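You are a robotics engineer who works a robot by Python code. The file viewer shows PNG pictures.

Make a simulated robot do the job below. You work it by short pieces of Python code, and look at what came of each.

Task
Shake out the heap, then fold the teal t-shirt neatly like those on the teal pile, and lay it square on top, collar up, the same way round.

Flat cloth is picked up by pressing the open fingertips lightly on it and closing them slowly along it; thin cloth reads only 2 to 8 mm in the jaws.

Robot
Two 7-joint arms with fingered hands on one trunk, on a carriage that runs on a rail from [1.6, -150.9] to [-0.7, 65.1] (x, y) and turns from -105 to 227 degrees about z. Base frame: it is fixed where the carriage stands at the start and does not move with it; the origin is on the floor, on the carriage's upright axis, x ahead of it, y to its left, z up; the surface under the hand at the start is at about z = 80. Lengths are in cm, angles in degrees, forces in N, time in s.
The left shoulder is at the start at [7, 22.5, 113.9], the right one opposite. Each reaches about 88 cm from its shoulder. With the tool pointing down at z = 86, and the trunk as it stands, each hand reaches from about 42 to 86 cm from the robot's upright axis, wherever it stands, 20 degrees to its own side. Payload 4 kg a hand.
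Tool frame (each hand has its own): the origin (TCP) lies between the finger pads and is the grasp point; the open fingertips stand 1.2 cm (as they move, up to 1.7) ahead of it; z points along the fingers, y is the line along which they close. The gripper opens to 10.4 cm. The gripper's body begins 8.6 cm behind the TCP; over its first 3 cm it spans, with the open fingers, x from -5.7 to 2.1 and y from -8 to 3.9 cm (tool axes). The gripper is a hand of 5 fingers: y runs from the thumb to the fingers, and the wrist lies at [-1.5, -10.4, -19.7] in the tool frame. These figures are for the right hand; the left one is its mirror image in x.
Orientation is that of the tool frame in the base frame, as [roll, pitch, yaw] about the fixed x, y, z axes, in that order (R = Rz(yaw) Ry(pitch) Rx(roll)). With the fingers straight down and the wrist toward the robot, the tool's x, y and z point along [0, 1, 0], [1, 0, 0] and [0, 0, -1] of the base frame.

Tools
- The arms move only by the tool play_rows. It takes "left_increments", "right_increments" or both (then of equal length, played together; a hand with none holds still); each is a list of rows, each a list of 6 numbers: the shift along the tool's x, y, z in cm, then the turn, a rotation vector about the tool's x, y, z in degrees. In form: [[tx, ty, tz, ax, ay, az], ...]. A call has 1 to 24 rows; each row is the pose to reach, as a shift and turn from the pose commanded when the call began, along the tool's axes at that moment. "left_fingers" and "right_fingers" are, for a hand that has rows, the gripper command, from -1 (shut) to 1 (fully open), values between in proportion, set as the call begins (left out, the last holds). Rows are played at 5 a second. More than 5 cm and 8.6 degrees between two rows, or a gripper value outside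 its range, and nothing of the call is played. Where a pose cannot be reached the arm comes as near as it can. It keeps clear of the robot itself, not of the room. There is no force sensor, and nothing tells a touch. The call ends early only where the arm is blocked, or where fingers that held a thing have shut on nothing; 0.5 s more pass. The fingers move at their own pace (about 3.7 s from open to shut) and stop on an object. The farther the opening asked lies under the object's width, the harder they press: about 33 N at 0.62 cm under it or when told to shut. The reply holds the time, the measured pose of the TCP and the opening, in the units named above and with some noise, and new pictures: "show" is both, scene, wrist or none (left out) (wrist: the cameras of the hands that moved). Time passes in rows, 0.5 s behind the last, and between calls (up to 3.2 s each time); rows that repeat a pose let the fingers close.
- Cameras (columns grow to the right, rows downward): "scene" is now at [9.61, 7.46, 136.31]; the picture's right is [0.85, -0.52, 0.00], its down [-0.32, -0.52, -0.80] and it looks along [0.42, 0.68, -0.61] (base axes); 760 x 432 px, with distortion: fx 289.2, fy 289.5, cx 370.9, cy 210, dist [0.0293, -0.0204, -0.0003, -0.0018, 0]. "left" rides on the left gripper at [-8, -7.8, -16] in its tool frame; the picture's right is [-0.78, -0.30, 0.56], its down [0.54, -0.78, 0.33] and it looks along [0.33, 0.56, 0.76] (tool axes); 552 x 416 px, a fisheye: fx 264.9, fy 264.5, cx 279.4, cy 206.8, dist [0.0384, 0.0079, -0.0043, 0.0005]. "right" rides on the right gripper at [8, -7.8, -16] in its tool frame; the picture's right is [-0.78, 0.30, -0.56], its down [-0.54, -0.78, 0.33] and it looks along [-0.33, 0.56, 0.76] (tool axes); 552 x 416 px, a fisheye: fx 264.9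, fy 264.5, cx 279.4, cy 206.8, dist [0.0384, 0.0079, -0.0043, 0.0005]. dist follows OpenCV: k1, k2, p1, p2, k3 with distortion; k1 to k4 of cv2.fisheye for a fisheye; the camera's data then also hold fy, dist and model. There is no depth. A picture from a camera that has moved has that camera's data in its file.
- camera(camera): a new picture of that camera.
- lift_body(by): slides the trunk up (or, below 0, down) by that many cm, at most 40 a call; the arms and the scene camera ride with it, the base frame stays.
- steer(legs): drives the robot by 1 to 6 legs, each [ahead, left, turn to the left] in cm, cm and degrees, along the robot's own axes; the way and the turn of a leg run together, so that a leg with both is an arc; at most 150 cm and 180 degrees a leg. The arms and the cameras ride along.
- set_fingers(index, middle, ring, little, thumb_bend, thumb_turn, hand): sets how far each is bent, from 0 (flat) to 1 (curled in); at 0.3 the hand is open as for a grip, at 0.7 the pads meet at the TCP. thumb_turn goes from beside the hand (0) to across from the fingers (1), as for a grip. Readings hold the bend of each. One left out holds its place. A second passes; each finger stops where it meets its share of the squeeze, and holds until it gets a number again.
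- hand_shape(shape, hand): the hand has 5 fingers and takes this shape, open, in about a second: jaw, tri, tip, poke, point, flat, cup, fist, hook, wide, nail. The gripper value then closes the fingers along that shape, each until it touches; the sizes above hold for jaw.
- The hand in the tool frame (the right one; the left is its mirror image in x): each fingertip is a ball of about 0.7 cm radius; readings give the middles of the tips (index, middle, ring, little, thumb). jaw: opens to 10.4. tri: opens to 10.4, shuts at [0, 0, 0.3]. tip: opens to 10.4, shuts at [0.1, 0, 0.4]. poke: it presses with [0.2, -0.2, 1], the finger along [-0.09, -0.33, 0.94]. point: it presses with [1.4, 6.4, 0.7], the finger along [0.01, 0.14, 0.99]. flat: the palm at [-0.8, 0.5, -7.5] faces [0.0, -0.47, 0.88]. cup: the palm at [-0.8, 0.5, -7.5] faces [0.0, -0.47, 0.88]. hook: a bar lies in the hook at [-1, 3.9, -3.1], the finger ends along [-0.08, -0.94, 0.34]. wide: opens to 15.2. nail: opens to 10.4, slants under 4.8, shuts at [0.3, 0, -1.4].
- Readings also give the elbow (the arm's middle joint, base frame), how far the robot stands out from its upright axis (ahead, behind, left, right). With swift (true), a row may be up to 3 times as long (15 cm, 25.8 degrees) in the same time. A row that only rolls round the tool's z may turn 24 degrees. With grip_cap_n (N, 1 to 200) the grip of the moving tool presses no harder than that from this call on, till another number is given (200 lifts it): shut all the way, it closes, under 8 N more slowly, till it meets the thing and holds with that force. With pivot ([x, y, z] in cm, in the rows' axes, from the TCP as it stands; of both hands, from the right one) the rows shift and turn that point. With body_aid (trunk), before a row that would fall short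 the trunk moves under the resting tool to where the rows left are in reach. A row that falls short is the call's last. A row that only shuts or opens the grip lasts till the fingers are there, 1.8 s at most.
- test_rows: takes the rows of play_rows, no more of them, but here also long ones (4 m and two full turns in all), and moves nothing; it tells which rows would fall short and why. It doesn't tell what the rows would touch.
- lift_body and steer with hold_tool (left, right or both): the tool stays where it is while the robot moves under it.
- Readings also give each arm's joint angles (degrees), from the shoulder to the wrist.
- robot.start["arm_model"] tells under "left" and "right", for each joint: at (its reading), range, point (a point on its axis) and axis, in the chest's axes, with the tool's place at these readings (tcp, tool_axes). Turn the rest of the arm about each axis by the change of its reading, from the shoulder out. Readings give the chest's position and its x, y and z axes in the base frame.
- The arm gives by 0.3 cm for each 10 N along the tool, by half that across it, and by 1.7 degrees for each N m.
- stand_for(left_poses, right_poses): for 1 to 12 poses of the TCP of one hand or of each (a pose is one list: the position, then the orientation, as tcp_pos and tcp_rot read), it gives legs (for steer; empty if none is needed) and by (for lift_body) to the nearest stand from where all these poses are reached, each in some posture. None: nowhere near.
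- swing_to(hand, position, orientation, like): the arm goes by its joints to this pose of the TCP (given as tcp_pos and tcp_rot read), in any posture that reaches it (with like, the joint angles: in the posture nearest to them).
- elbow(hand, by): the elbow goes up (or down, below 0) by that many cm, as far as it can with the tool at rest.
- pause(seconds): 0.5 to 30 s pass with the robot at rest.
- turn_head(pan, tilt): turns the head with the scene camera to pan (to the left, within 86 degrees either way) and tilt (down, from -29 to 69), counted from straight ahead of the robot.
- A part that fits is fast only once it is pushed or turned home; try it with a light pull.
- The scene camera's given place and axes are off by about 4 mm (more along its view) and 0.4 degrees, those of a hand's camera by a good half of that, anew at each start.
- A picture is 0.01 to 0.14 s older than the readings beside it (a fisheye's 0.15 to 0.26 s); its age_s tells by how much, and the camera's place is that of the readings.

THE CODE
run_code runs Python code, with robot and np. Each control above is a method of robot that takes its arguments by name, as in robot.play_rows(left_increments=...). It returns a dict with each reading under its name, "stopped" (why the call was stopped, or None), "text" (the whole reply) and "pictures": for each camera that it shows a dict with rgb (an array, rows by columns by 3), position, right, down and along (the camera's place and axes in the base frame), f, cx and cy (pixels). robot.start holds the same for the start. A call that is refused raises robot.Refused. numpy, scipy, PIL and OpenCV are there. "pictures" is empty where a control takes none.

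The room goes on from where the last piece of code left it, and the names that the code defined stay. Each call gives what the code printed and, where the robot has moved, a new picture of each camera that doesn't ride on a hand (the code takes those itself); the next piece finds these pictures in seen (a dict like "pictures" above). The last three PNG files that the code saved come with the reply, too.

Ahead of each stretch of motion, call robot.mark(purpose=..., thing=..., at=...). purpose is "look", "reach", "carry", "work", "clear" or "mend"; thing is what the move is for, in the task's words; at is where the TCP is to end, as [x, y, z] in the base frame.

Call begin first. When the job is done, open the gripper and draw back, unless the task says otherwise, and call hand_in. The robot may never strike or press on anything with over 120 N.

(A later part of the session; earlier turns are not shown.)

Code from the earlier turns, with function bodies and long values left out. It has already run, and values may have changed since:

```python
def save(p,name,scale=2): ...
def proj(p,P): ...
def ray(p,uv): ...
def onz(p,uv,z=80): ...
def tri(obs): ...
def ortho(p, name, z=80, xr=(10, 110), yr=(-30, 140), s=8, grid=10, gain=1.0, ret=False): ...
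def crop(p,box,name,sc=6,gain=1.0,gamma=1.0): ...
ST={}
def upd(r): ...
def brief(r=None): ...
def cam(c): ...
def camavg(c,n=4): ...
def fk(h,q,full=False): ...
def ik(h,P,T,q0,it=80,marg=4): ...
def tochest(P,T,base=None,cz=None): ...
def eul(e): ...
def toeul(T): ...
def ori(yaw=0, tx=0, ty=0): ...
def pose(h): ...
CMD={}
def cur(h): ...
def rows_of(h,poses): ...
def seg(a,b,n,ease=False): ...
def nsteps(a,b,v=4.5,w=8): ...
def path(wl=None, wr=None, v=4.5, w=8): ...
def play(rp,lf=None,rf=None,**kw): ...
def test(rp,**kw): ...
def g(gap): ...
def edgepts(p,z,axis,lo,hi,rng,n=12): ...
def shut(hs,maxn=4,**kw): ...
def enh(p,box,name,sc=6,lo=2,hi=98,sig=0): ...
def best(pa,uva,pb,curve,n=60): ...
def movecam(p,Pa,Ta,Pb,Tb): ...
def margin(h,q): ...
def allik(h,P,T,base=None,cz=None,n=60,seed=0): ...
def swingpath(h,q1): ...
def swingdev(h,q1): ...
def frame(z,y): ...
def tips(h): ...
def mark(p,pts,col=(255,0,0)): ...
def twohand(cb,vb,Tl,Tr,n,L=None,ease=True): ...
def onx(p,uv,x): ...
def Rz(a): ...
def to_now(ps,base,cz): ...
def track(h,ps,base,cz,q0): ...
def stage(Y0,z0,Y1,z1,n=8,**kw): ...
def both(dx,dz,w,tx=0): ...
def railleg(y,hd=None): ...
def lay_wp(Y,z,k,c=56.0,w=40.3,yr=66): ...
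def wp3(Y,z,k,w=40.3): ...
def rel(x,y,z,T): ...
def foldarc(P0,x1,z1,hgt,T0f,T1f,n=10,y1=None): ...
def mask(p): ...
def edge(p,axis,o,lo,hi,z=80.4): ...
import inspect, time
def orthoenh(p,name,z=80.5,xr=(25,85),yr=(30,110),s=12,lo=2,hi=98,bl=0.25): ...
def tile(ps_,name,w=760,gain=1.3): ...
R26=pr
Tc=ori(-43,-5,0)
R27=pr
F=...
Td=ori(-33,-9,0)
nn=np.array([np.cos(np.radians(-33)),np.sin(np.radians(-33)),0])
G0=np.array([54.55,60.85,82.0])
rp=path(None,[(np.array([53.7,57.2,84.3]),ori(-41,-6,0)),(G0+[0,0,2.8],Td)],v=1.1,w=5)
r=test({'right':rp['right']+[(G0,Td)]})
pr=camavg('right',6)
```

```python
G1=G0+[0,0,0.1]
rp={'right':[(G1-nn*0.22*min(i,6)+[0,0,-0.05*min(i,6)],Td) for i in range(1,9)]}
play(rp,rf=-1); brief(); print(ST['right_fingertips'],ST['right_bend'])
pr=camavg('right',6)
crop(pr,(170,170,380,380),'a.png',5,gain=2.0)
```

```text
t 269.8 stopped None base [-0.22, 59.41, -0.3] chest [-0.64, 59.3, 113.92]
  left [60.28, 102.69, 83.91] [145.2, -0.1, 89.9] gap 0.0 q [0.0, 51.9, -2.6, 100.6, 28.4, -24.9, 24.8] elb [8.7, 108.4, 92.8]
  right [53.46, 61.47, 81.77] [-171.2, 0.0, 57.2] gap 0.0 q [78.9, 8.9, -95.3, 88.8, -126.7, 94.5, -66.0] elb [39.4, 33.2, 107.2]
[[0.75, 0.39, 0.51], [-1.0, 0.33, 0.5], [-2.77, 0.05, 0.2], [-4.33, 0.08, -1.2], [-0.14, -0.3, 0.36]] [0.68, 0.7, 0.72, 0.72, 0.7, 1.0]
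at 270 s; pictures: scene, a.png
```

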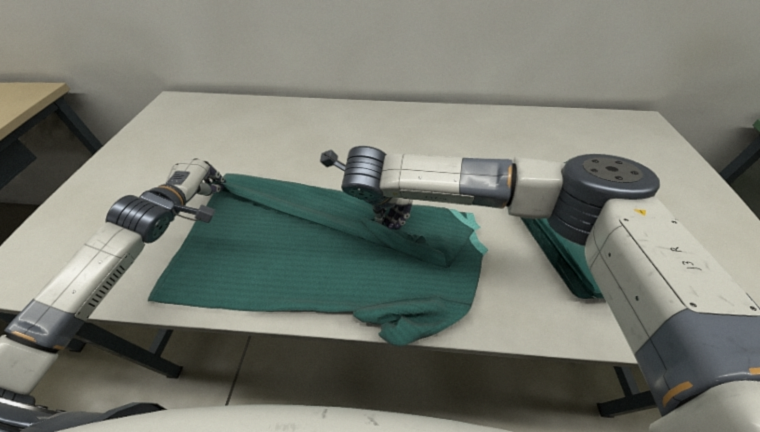

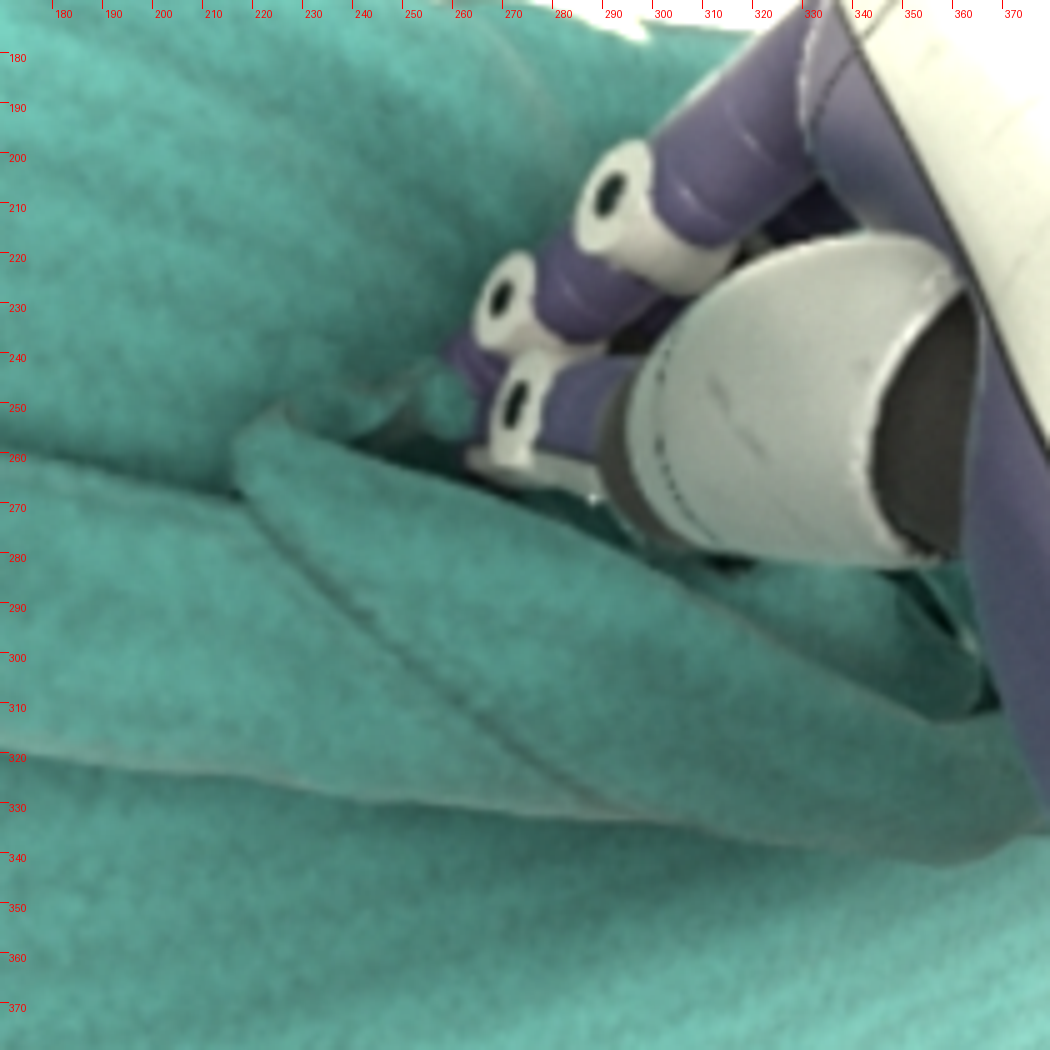

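```python
robot.mark(purpose='work',thing='unfold the far sleeve',at=[60,61,92])
rp=path(None,[(np.array([54.3,61.3,85.0]),ori(-33,-6,0)),(np.array([59.5,61.0,91.5]),ori(-30,0,0))],v=1.8,w=5)
play(rp); brief(); print(ST['right_fingertips'],ST['right_bend'])
ps=camavg('scene',4); pr=camavg('right',4); pl=cam('left')
crop(ps,(190,110,530,280),'s.png',4.5,gain=1.4); save(pr,'r.png'); save(pl,'l.png')
```

```text
t 272.3 stopped None base [-0.22, 59.41, -0.3] chest [-0.63, 59.3, 113.96]
  left [60.29, 102.69, 83.91] [145.2, -0.1, 89.9] gap 0.0 q [0.0, 51.8, -2.6, 100.6, 28.4, -24.8, 24.7] elb [8.7, 108.4, 92.9]
  right [59.48, 60.88, 91.47] [-180.0, -0.1, 59.9] gap 0.0 q [88.3, 7.2, -92.5, 83.8, -127.0, 97.4, -75.0] elb [40.2, 34.2, 112.9]
[[0.67, 0.33, 0.35], [-1.0, 0.33, 0.5], [-2.77, 0.05, 0.2], [-4.33, 0.08, -1.2], [-0.09, -0.19, 0.21]] [0.69, 0.7, 0.72, 0.72, 0.7, 1.0]
at 273 s; pictures: scene, s.png, r.png, l.png
```

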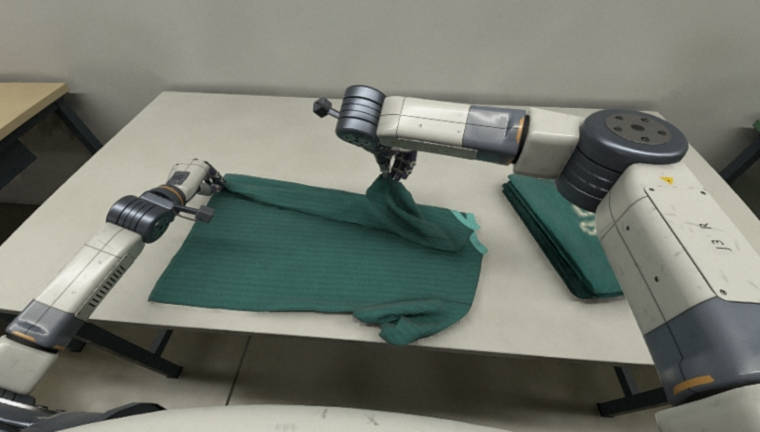

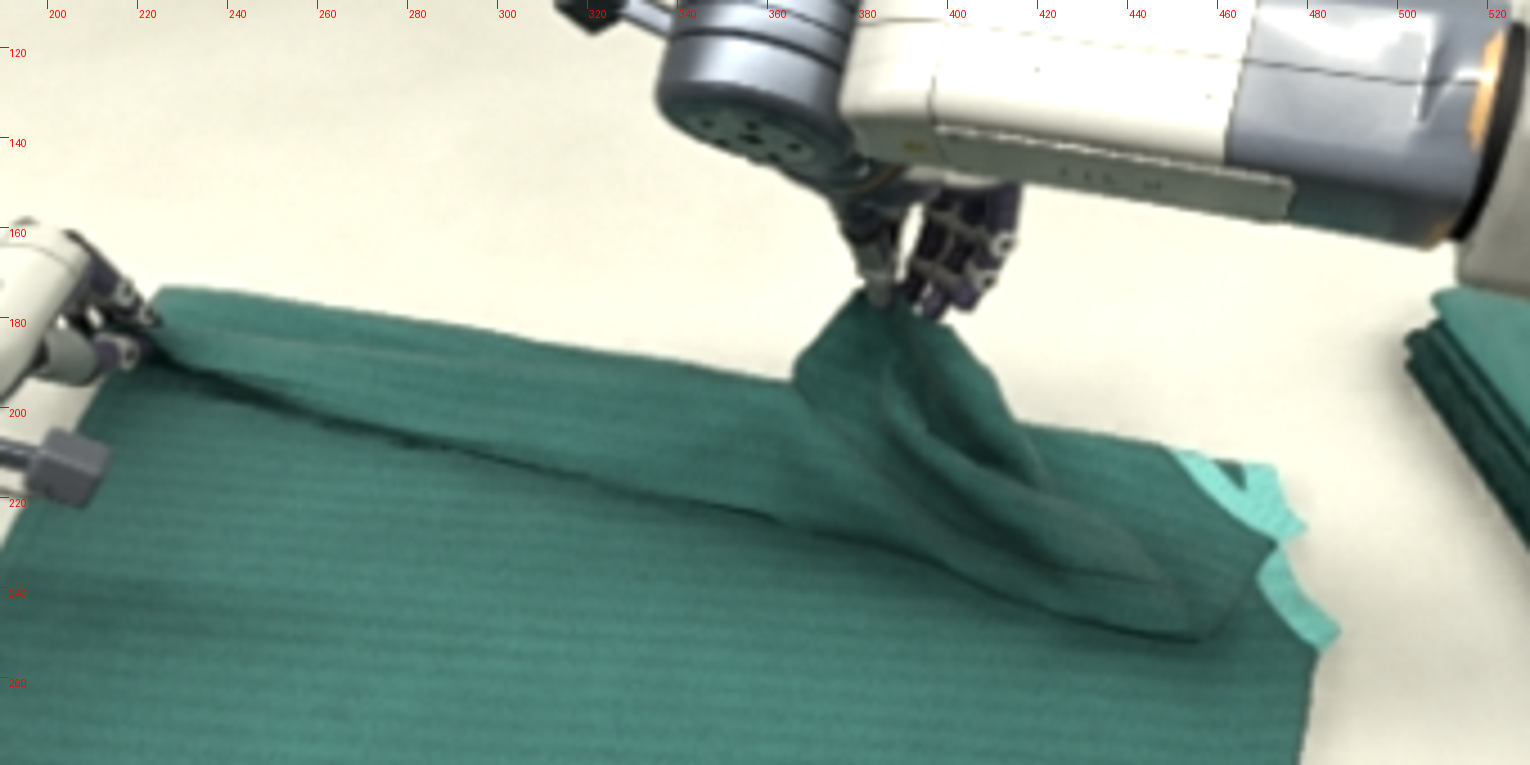

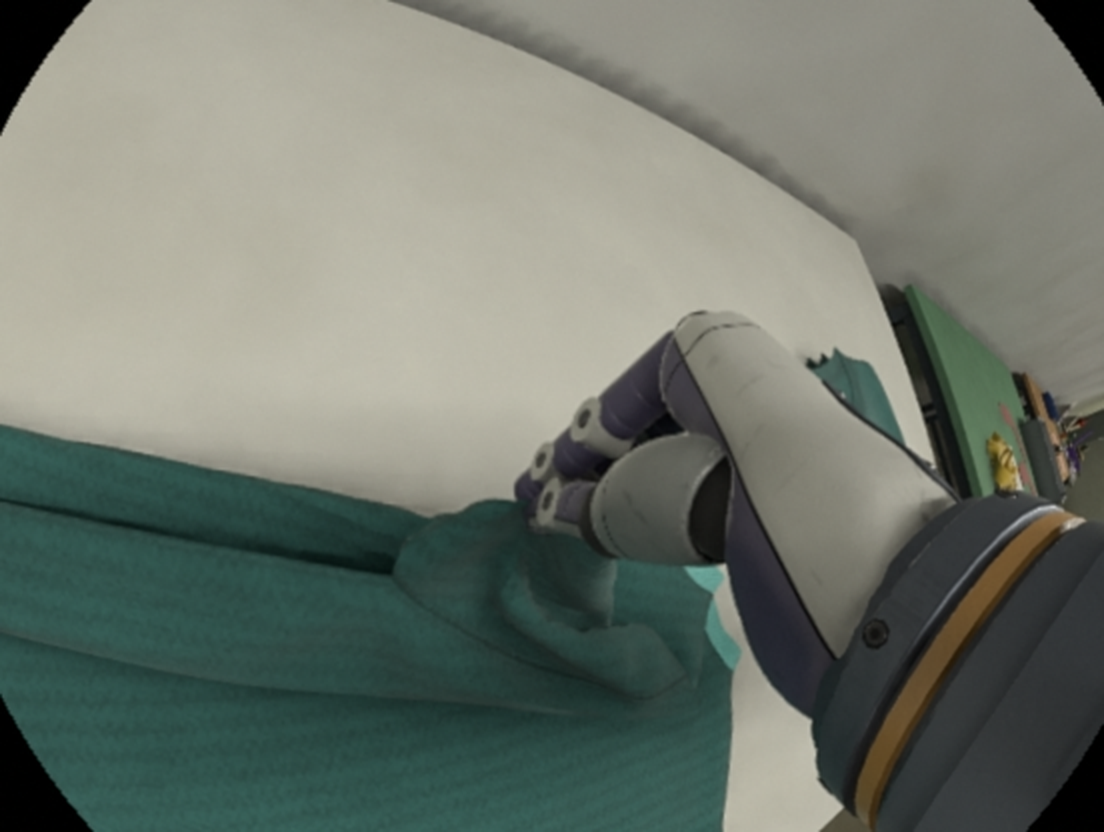

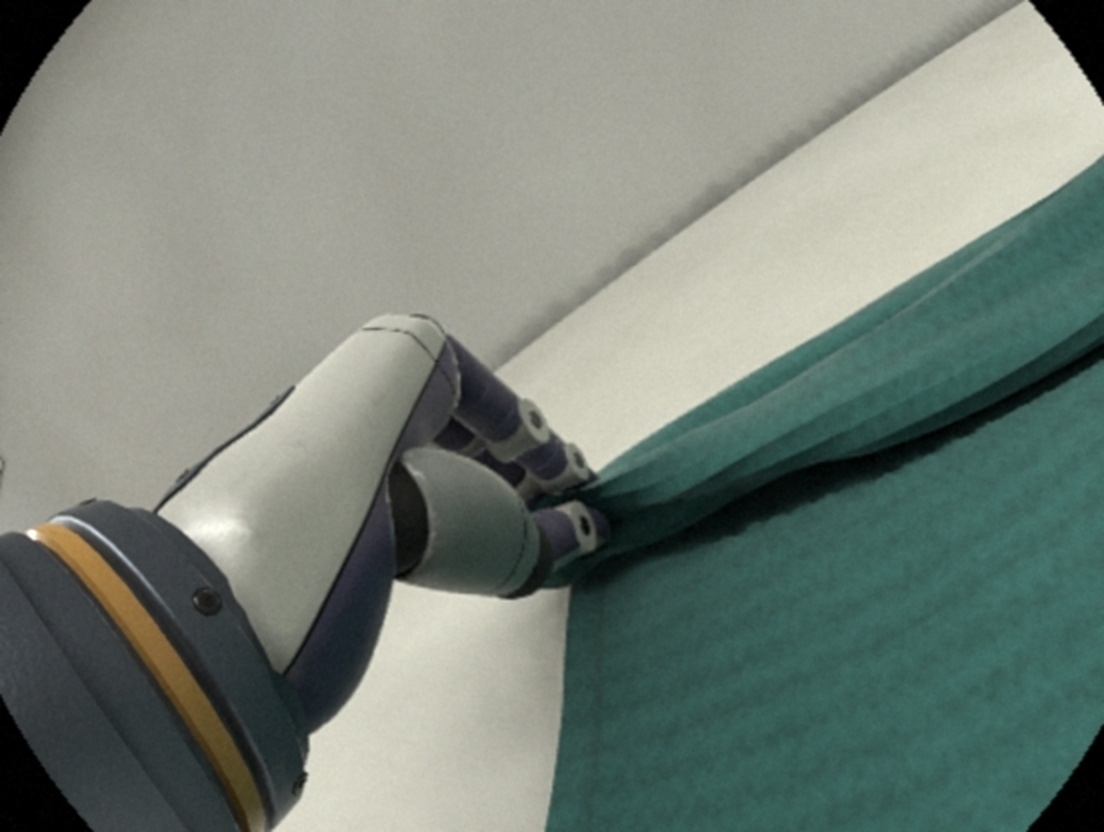

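```python
robot.mark(purpose='work',thing='spread the far side and sleeve',at=[82,62,85.5])
wl=[(np.array([65.5,102.1,86.8]),ori(0,24,0)),(np.array([71.0,101.6,85.3]),ori(0,10,0)),(np.array([74.0,101.4,83.0]),ori(0,2,0))]
wr=[(np.array([67.5,61.2,93.0]),ori(-27,0,0)),(np.array([76.5,61.6,90.0]),ori(-22,3,0)),(np.array([82.0,62.0,85.5]),ori(-18,10,0))]
rp=path(wl,wr,v=2.5,w=5); r=test(rp)
if 'every row' in r['text']: play(rp); brief()
print(ST['right_fingertips'],ST['left_fingertips'])
ps=camavg('scene',4); pr=camavg('right',4); pl=cam('left')
crop(ps,(190,90,530,260),'s.png',4.5,gain=1.4); save(pr,'r.png'); save(pl,'l.png')
```

```text
right hand would fall short: row 9, 10, 11 (row 9: the arm is stretched; short by 1.1 cm and 1.0 degrees; no clear posture reaches the last pose from here; with body_aid the robot looks for a place from which the rows are in reach)
left fingertips at the last pose, as now bent (base frame): [[74.6, 100.7, 82.4], [74.3, 102.5, 82.4], [74.0, 104.1, 82.9], [74.1, 105.5, 84.1], [73.2, 101.1, 82.5]]
right fingertips at the last pose, as now bent (base frame): [[82.6, 62.5, 85.1], [82.1, 60.8, 85.0], [81.1, 59.2, 85.3], [80.6, 57.8, 86.6], [81.8, 61.9, 85.1]]
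[[0.67, 0.33, 0.35], [-1.0, 0.33, 0.5], [-2.77, 0.05, 0.2], [-4.33, 0.08, -1.2], [-0.09, -0.19, 0.21]] [[-0.71, 0.65, 0.53], [1.15, 0.25, 0.48], [2.84, 0.02, -0.05], [4.24, 0.18, -1.19], [-0.25, -0.83, 0.49]]
at 273 s; pictures: scene, s.png, r.png, l.png
```

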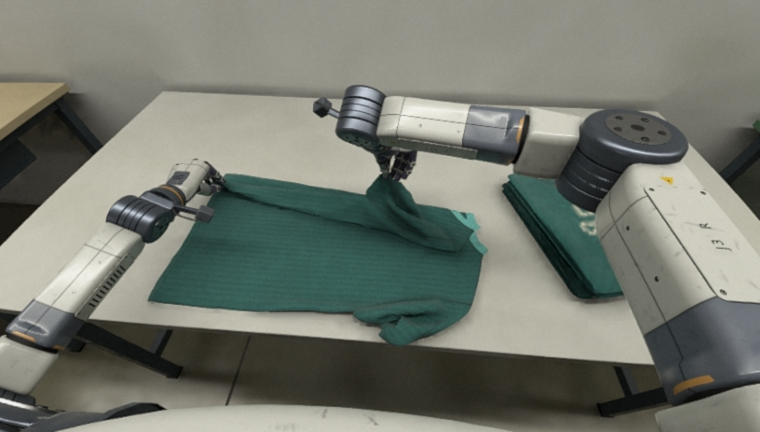

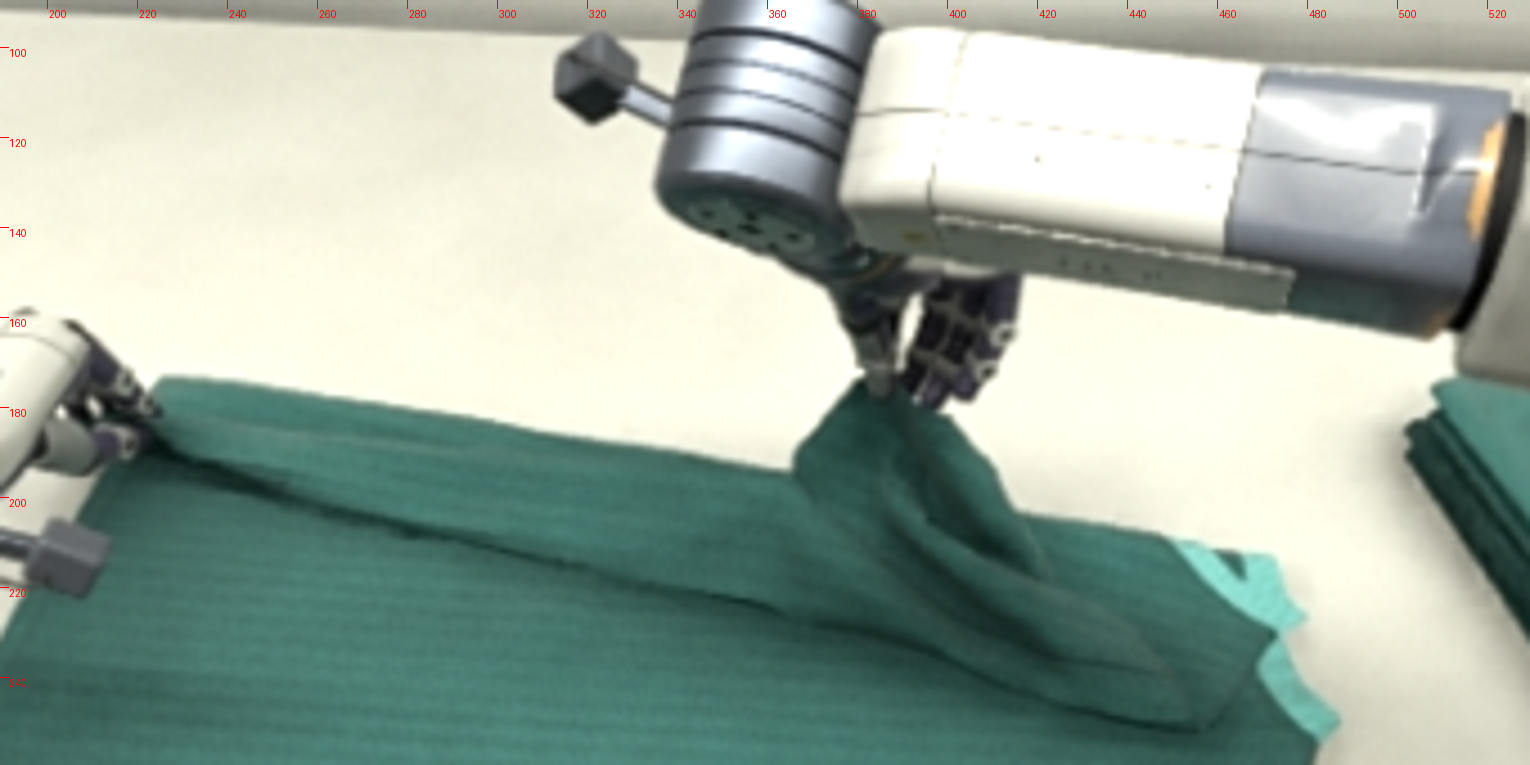

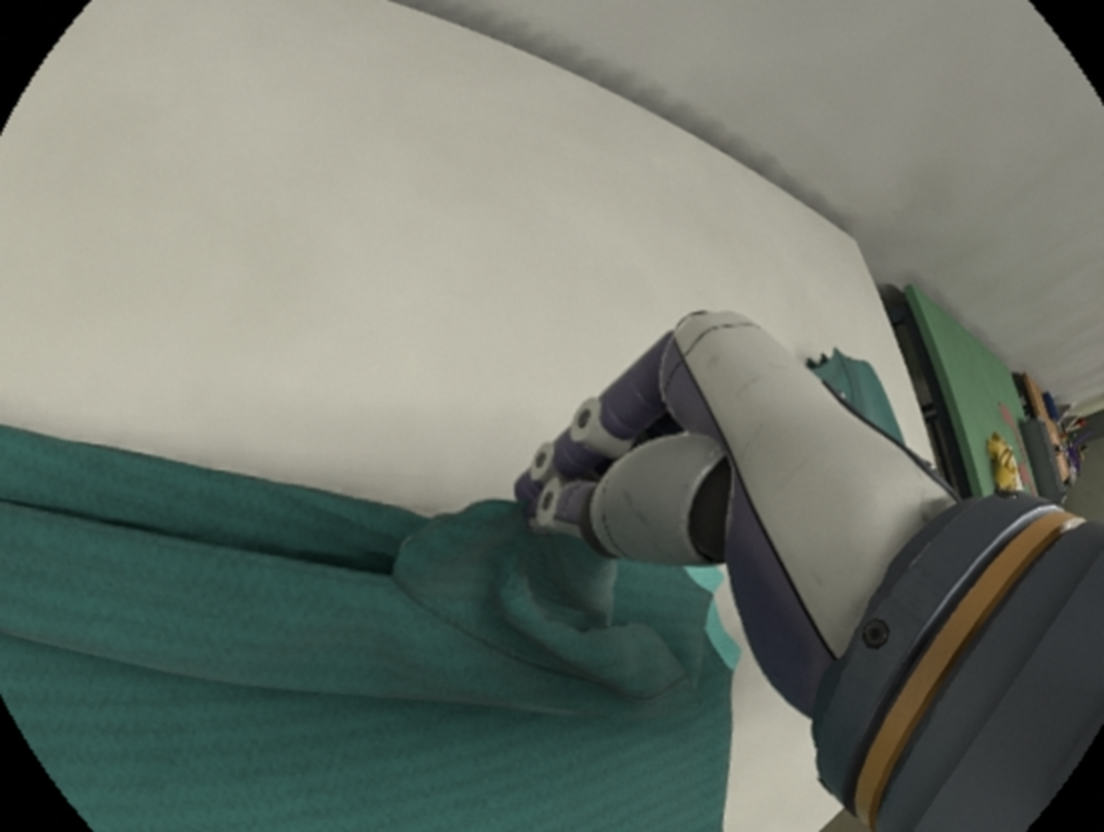

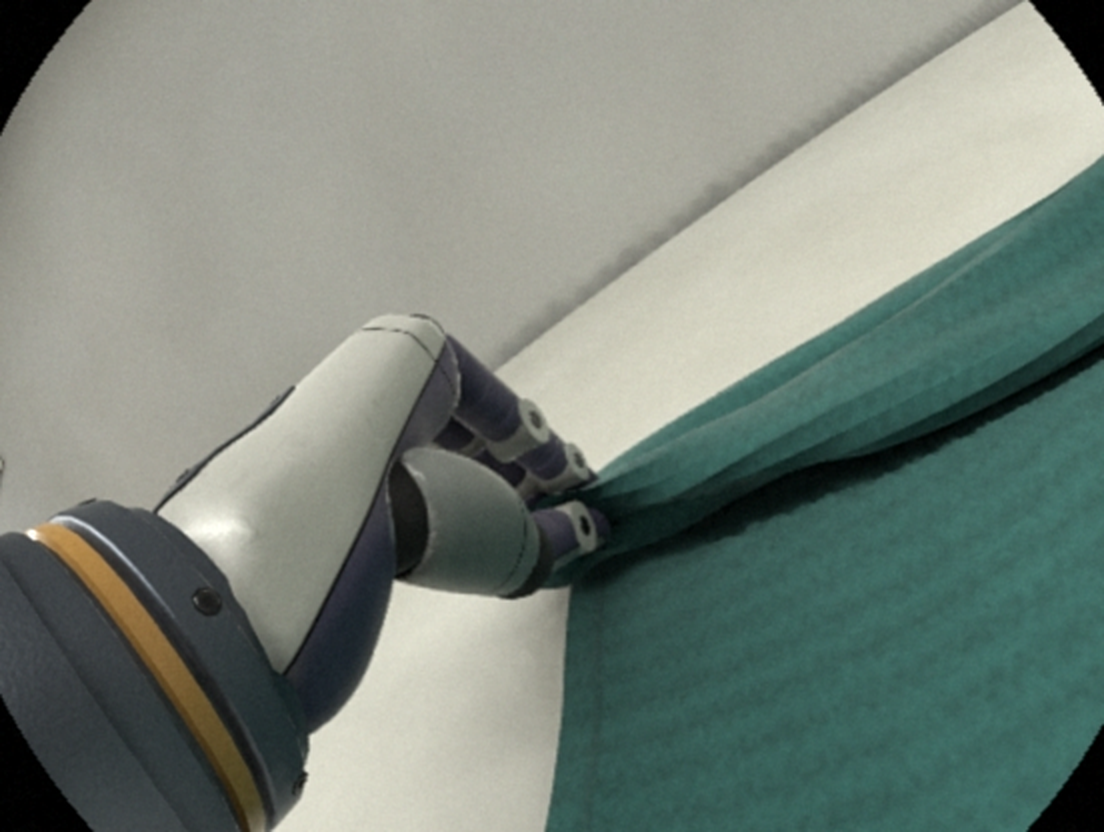

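```python
def ok(rp,**kw):
    n=len(next(iter(rp.values()))); idx=list(range(n)) if n<=24 else sorted(set(np.linspace(0,n-1,24).round().astype(int)))
    a=dict(kw)
    for h in rp: a[h+'_increments']=rows_of(h,[rp[h][i] for i in idx])
    t=robot.test_rows(**a)['text']; return ('every row' in t), t.split('\n')[0]
for yaw,tx,ty in [(-15,20,10),(-10,20,15),(-15,25,15),(0,20,0),(0,25,10),(-20,15,25)]:
    wr=[(np.array([67.5,61.2,93.0]),ori(-30+(yaw+30)/3,tx/3,ty/3)),(np.array([76.5,61.6,90.0]),ori(-30+(yaw+30)*2/3,tx*2/3,ty*2/3)),(np.array([82.5,62.0,85.5]),ori(yaw,tx,ty))]
    print(yaw,tx,ty,ok(path(wl,wr,v=2.5,w=5)))
```

```text
-15 20 10 (True, 'every row is in reach')
-10 20 15 (True, 'every row is in reach')
-15 25 15 (True, 'every row is in reach')
0 20 0 (True, 'every row is in reach')
0 25 10 (True, 'every row is in reach')
-20 15 25 (True, 'every row is in reach')
at 273 s; pictures: scene
```

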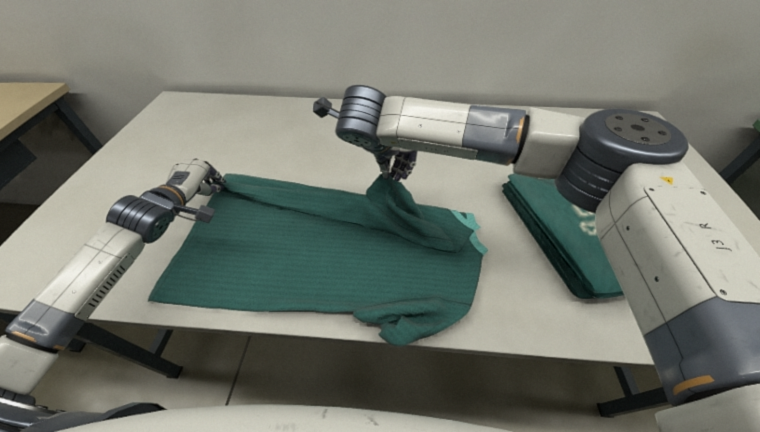

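```python
yaw,tx,ty=-15,20,10
wr=[(np.array([67.5,61.2,93.5]),ori(-25,tx/3,ty/3)),(np.array([76.5,61.6,90.5]),ori(-20,tx*2/3,ty*2/3)),(np.array([82.5,62.0,86.0]),ori(yaw,tx,ty))]
rp=path(wl,wr,v=2.5,w=5); o=ok(rp); print(o)
if o[0]: play(rp); brief()
print(ST['right_fingertips'],ST['left_fingertips'])
ps=camavg('scene',4); pr=camavg('right',4); pl=cam('left')
crop(ps,(190,90,530,260),'s.png',4.5,gain=1.4); save(pr,'r.png'); save(pl,'l.png')
```

```text
(True, 'every row is in reach')
t 276.2 stopped None base [-0.22, 59.41, -0.3] chest [-0.64, 59.28, 113.96]
  left [73.98, 101.39, 82.94] [177.9, 0.2, 89.8] gap 0.0 q [55.9, 35.7, -31.6, 51.0, 47.6, -58.2, -2.2] elb [31.0, 100.6, 99.5]
  right [82.46, 61.91, 85.89] [160.0, -9.8, 75.1] gap 0.0 q [78.5, -15.4, -99.6, 16.3, -141.7, 42.0, -97.2] elb [37.8, 47.5, 107.2]
[[0.67, 0.33, 0.35], [-1.0, 0.4, 0.59], [-2.77, 0.05, 0.2], [-4.33, 0.08, -1.2], [-0.16, -0.09, 0.31]] [[-0.71, 0.65, 0.53], [1.15, 0.25, 0.48], [2.84, 0.02, -0.05], [4.24, 0.18, -1.19], [-0.25, -0.83, 0.49]]
at 277 s; pictures: scene, s.png, r.png, l.png
```

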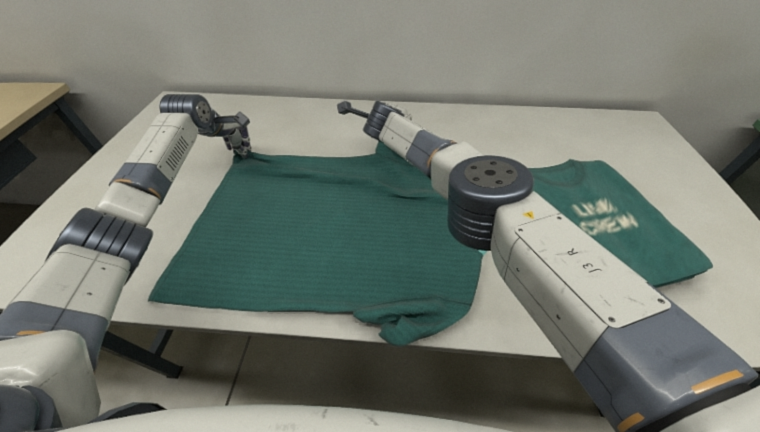

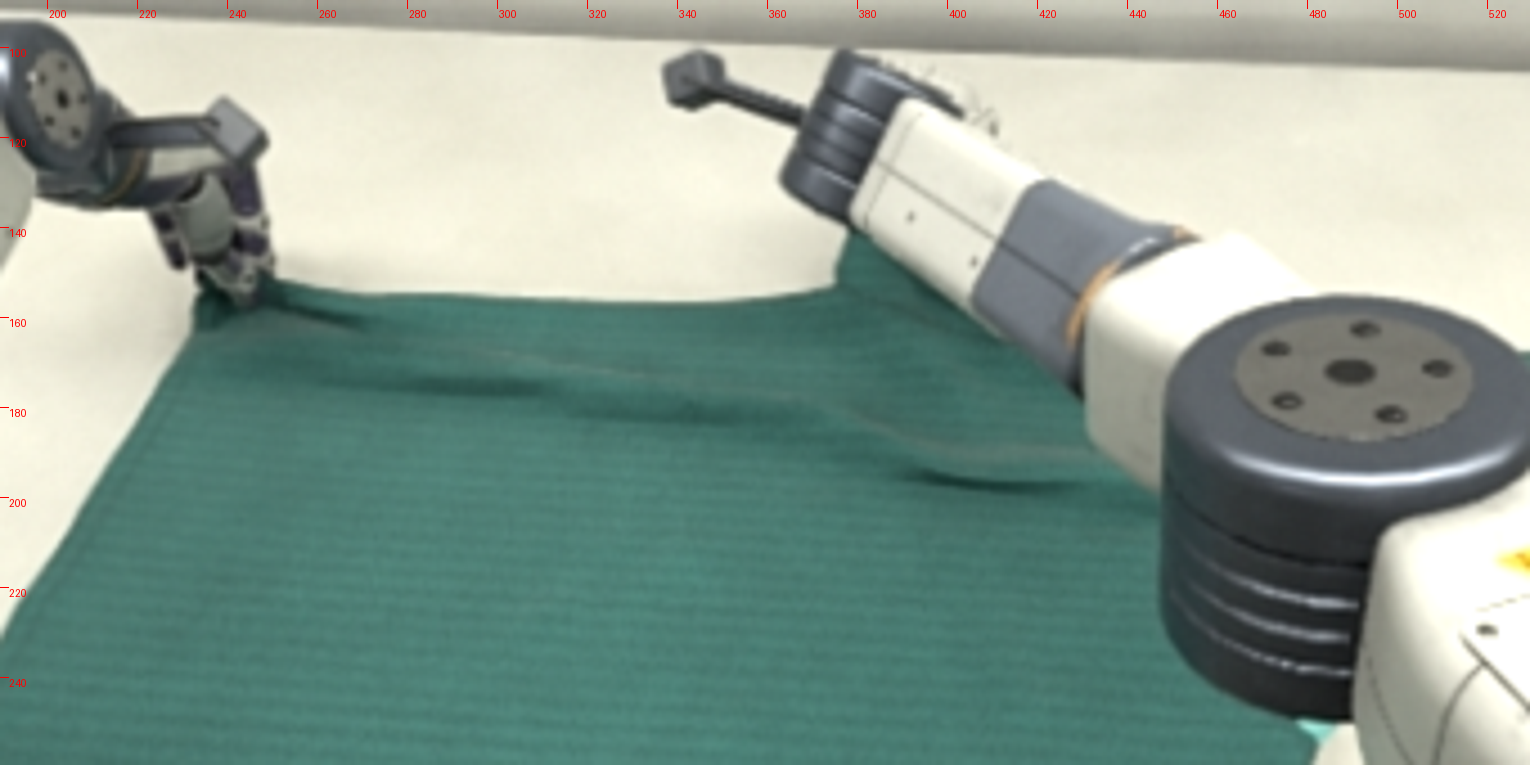

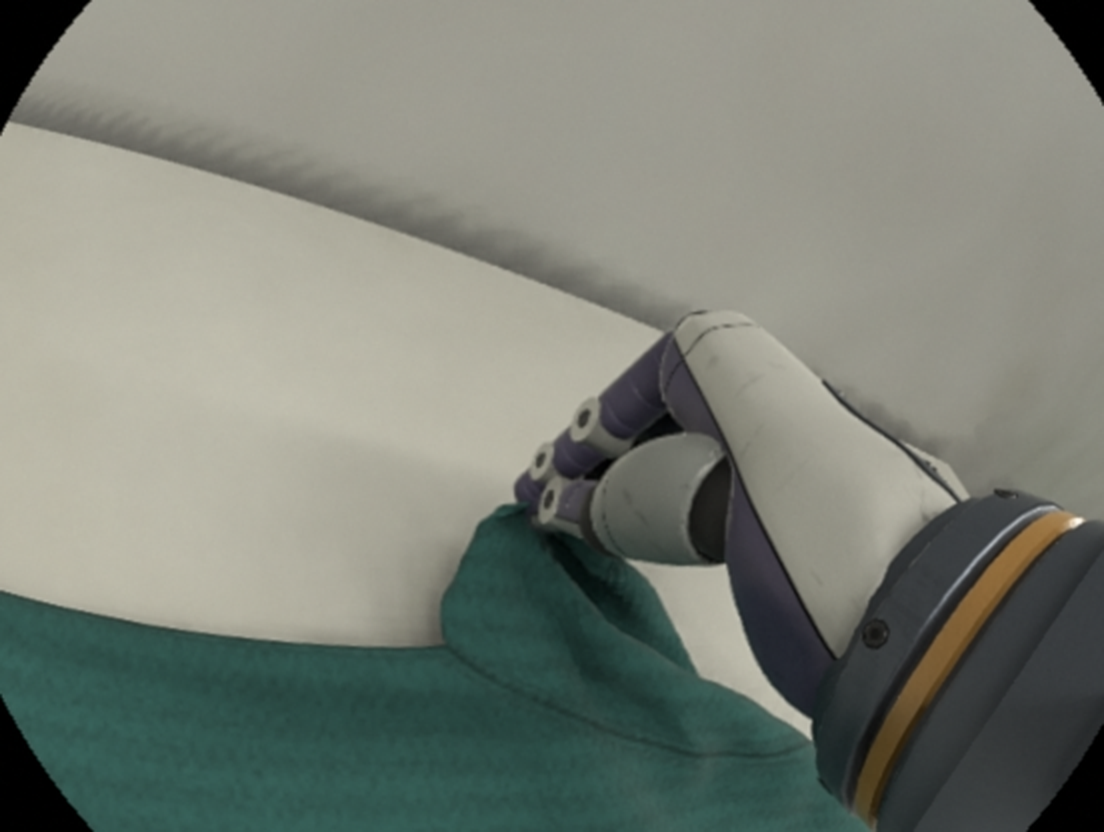

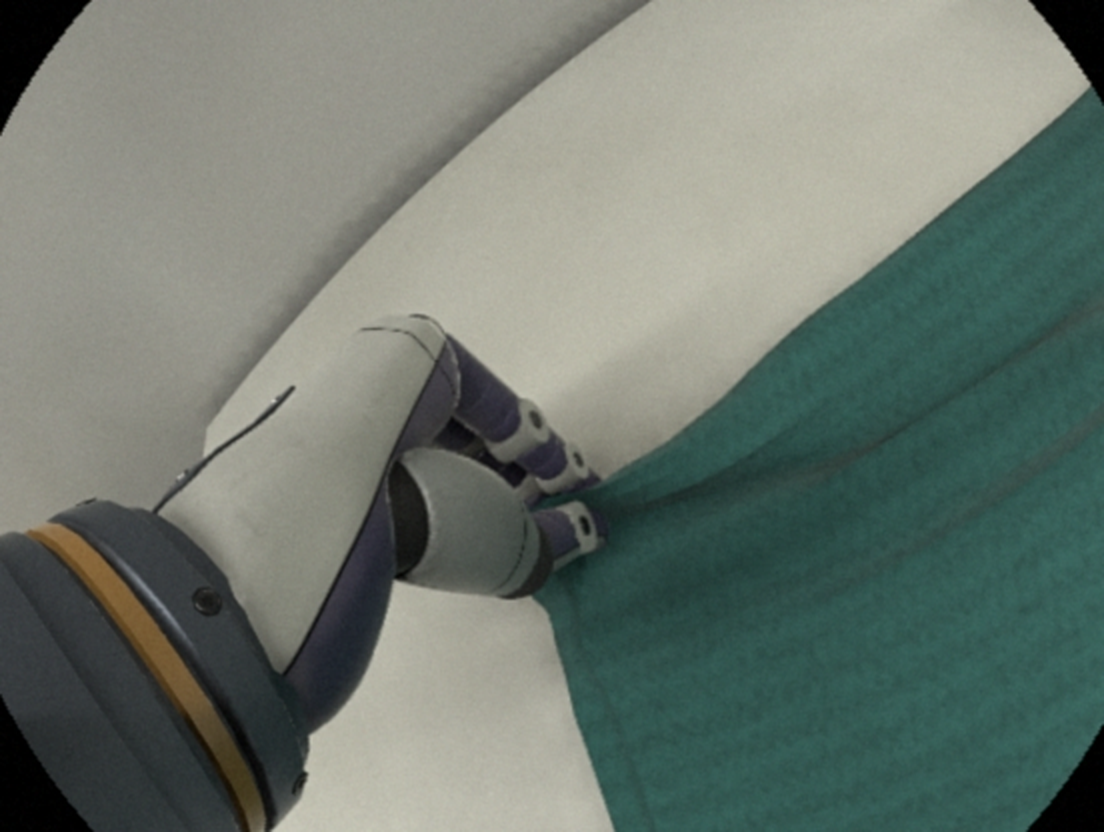

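```python
ps=camavg('scene',8); pr=camavg('right',8); pl=camavg('left',6)
ortho(ps,'a.png',z=80.6,xr=(25,95),yr=(30,110),s=12,gain=1.5)
ortho(pr,'b.png',z=80.6,xr=(55,95),yr=(30,95),s=18,gain=1.7)
ortho(pl,'c.png',z=80.6,xr=(55,95),yr=(60,115),s=18,gain=1.7)
```

```text
at 282 s; pictures: a.png, b.png, c.png
```

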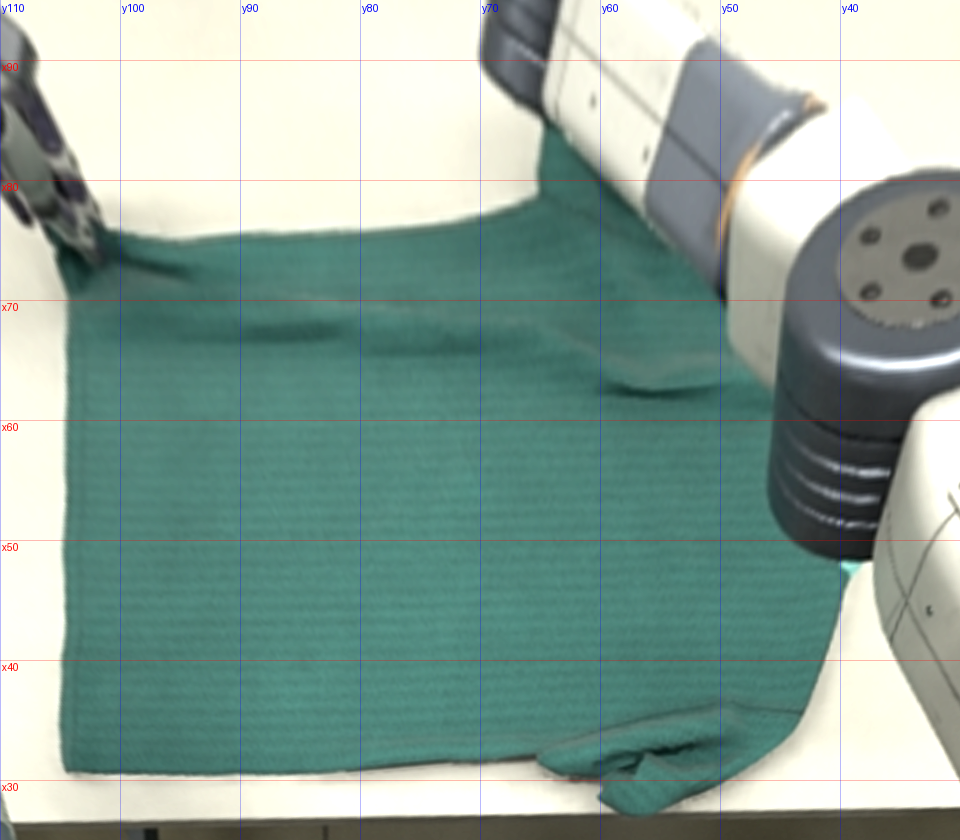

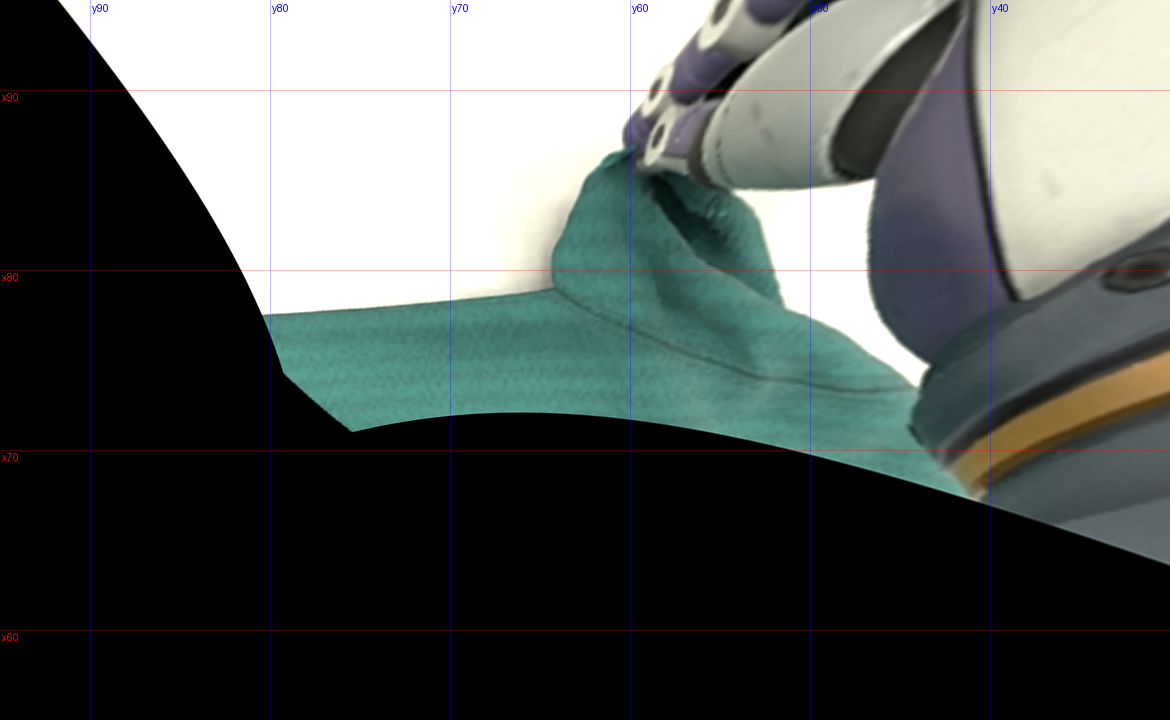

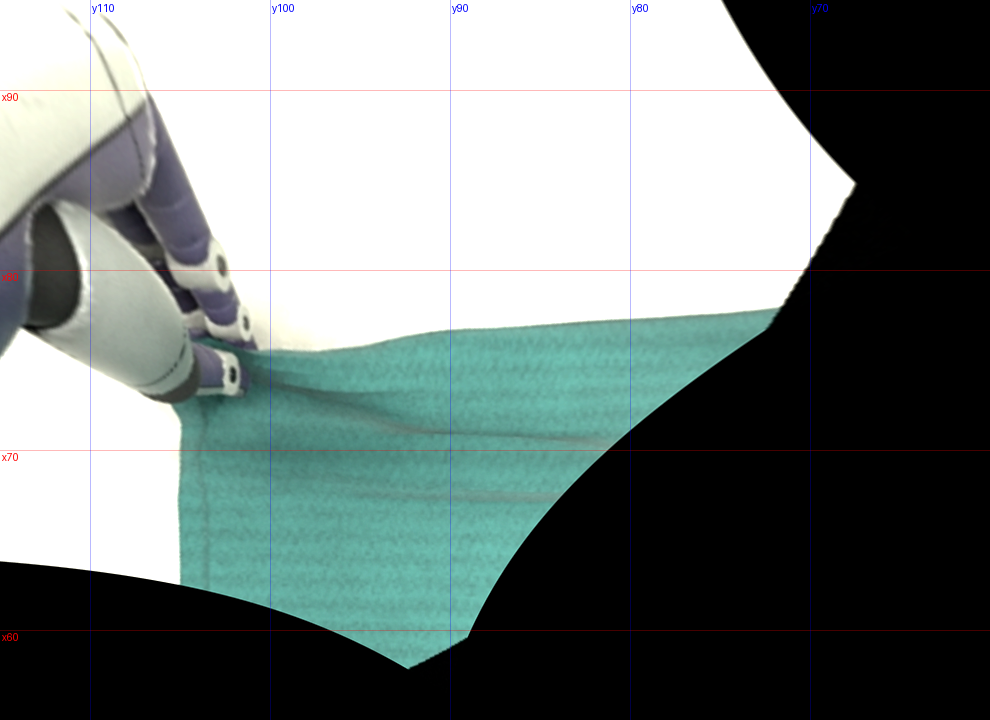

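```python
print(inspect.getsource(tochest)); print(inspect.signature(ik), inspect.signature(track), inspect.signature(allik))
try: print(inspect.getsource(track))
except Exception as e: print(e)
def wristdist(h,P,T,base,cz):
    w=P+T@np.array([-1.5 if h=='right' else 1.5,-10.4,-19.7])
    s=Rz(base[2])@np.array([6.6,22.5 if h=='left' else -22.5,0])+np.array([base[0],base[1],cz])
    return round(float(np.linalg.norm(w-s)),1)
print('now',wristdist('right',*pose('right'),ST['robot x, y, heading'],113.9),wristdist('left',*pose('left'),ST['robot x, y, heading'],113.9))
for hd in(0,6,10,14):
    b=(-0.7,64.8,hd)
    print(hd,wristdist('left',np.array([74.8,101.4,82.5]),ori(0,2,0),b,113.9),wristdist('left',np.array([74.8,101.4,82.5]),ori(0,10,0),b,113.9),[wristdist('right',np.array(P),ori(*o),b,113.9) for P,o in [((85,63,82.5),(-15,20,10)),((84,55,81.3),(-20,0,0)),((82,54,81.3),(-40,0,0)),((84,55,81.3),(0,0,0))]])
```

```text
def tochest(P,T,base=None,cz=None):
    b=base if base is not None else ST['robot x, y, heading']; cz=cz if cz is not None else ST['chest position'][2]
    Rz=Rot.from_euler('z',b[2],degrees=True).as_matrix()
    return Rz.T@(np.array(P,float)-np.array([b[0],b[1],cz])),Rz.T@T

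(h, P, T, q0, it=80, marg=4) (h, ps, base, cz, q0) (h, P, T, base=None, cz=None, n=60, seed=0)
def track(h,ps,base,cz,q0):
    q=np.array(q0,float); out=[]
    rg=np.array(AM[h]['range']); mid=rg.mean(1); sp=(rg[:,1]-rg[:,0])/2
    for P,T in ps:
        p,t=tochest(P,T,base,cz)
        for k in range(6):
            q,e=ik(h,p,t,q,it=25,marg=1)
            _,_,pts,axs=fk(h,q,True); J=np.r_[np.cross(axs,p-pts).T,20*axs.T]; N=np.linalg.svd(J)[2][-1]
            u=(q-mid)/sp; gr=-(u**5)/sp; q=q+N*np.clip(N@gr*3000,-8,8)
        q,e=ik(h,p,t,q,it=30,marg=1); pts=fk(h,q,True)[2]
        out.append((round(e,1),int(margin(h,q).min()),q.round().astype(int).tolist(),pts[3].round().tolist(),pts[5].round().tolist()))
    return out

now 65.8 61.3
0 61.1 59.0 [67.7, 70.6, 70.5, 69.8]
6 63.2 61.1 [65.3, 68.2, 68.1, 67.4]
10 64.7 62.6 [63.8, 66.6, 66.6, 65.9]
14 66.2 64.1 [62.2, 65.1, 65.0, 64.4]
at 282 s; pictures: none, as the robot has not moved
```

```python
robot.mark(purpose='work',thing='spread the far sleeve on the table',at=[85.3,63,82.3])
leg=railleg(64.6,12); print(leg)
r=upd(robot.steer(legs=[leg],hold_tool='both')); CMD.clear(); print(r['text'][:300]); brief()
wl=[(np.array([74.9,101.4,82.3]),ori(0,10,0))]
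wr=[(np.array([85.3,62.8,83.0]),ori(-15,16,6))]
rp=path(wl,wr,v=1.0,w=3); o=ok(rp); print(o)
if o[0]: play(rp); brief()
print(ST['right_fingertips'],ST['left_fingertips'])
ps=camavg('scene',4); pr=camavg('right',4); pl=cam('left')
ortho(pr,'b.png',z=80.6,xr=(60,100),yr=(30,85),s=18,gain=1.7); save(pr,'r.png')
```

```text
[np.float64(-0.5), np.float64(5.19), 12.3]
t: 285.1
left_tcp_pos: [74.07, 101.23, 82.89]
left_tcp_rot: [178.2, 0.1, 89.8]
left_finger_gap: 0.0
left_shape: jaw
left_bend: [0.66, 0.7, 0.72, 0.72, 0.71, 1.0]
left_fingertips: [[-0.71, 0.65, 0.53], [1.15, 0.25, 0.48], [2.84, 0.02, -0.05], [4.24, 0.18, -1.19], [-0.25, -0.83, 0.49]]
left_joint angl
t 285.1 stopped None base [-0.92, 64.32, 11.7] chest [-0.68, 64.33, 113.83]
  left [74.07, 101.23, 82.89] [178.2, 0.1, 89.8] gap 0.0 q [66.7, 11.9, -37.4, 33.8, 40.9, -54.5, -3.6] elb [31.1, 100.0, 102.0]
  right [82.51, 61.75, 85.96] [160.1, -10.0, 75.2] gap 0.0 q [82.6, 22.0, -101.9, 60.0, -149.9, 55.3, -80.5] elb [44.3, 39.6, 109.3]
(True, 'every row is in reach')
t 286.9 stopped None base [-0.92, 64.33, 11.7] chest [-0.7, 64.32, 113.83]
  left [74.84, 101.43, 82.31] [170.0, 0.0, 89.9] gap 0.0 q [61.0, 14.8, -36.3, 41.9, 39.1, -47.2, -1.1] elb [29.1, 101.3, 99.1]
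  right [85.3, 62.82, 83.03] [163.9, -5.8, 74.8] gap 0.0 q [79.7, 10.7, -101.0, 36.9, -140.4, 48.3, -94.8] elb [44.1, 46.3, 107.4]
[[0.67, 0.33, 0.35], [-1.0, 0.4, 0.59], [-2.77, 0.05, 0.2], [-4.33, 0.08, -1.2], [-0.09, 0.06, 0.28]] [[-0.71, 0.65, 0.53], [1.15, 0.25, 0.48], [2.84, 0.02, -0.05], [4.24, 0.18, -1.19], [-0.25, -0.83, 0.49]]
at 288 s; pictures: scene, b.png, r.png
```

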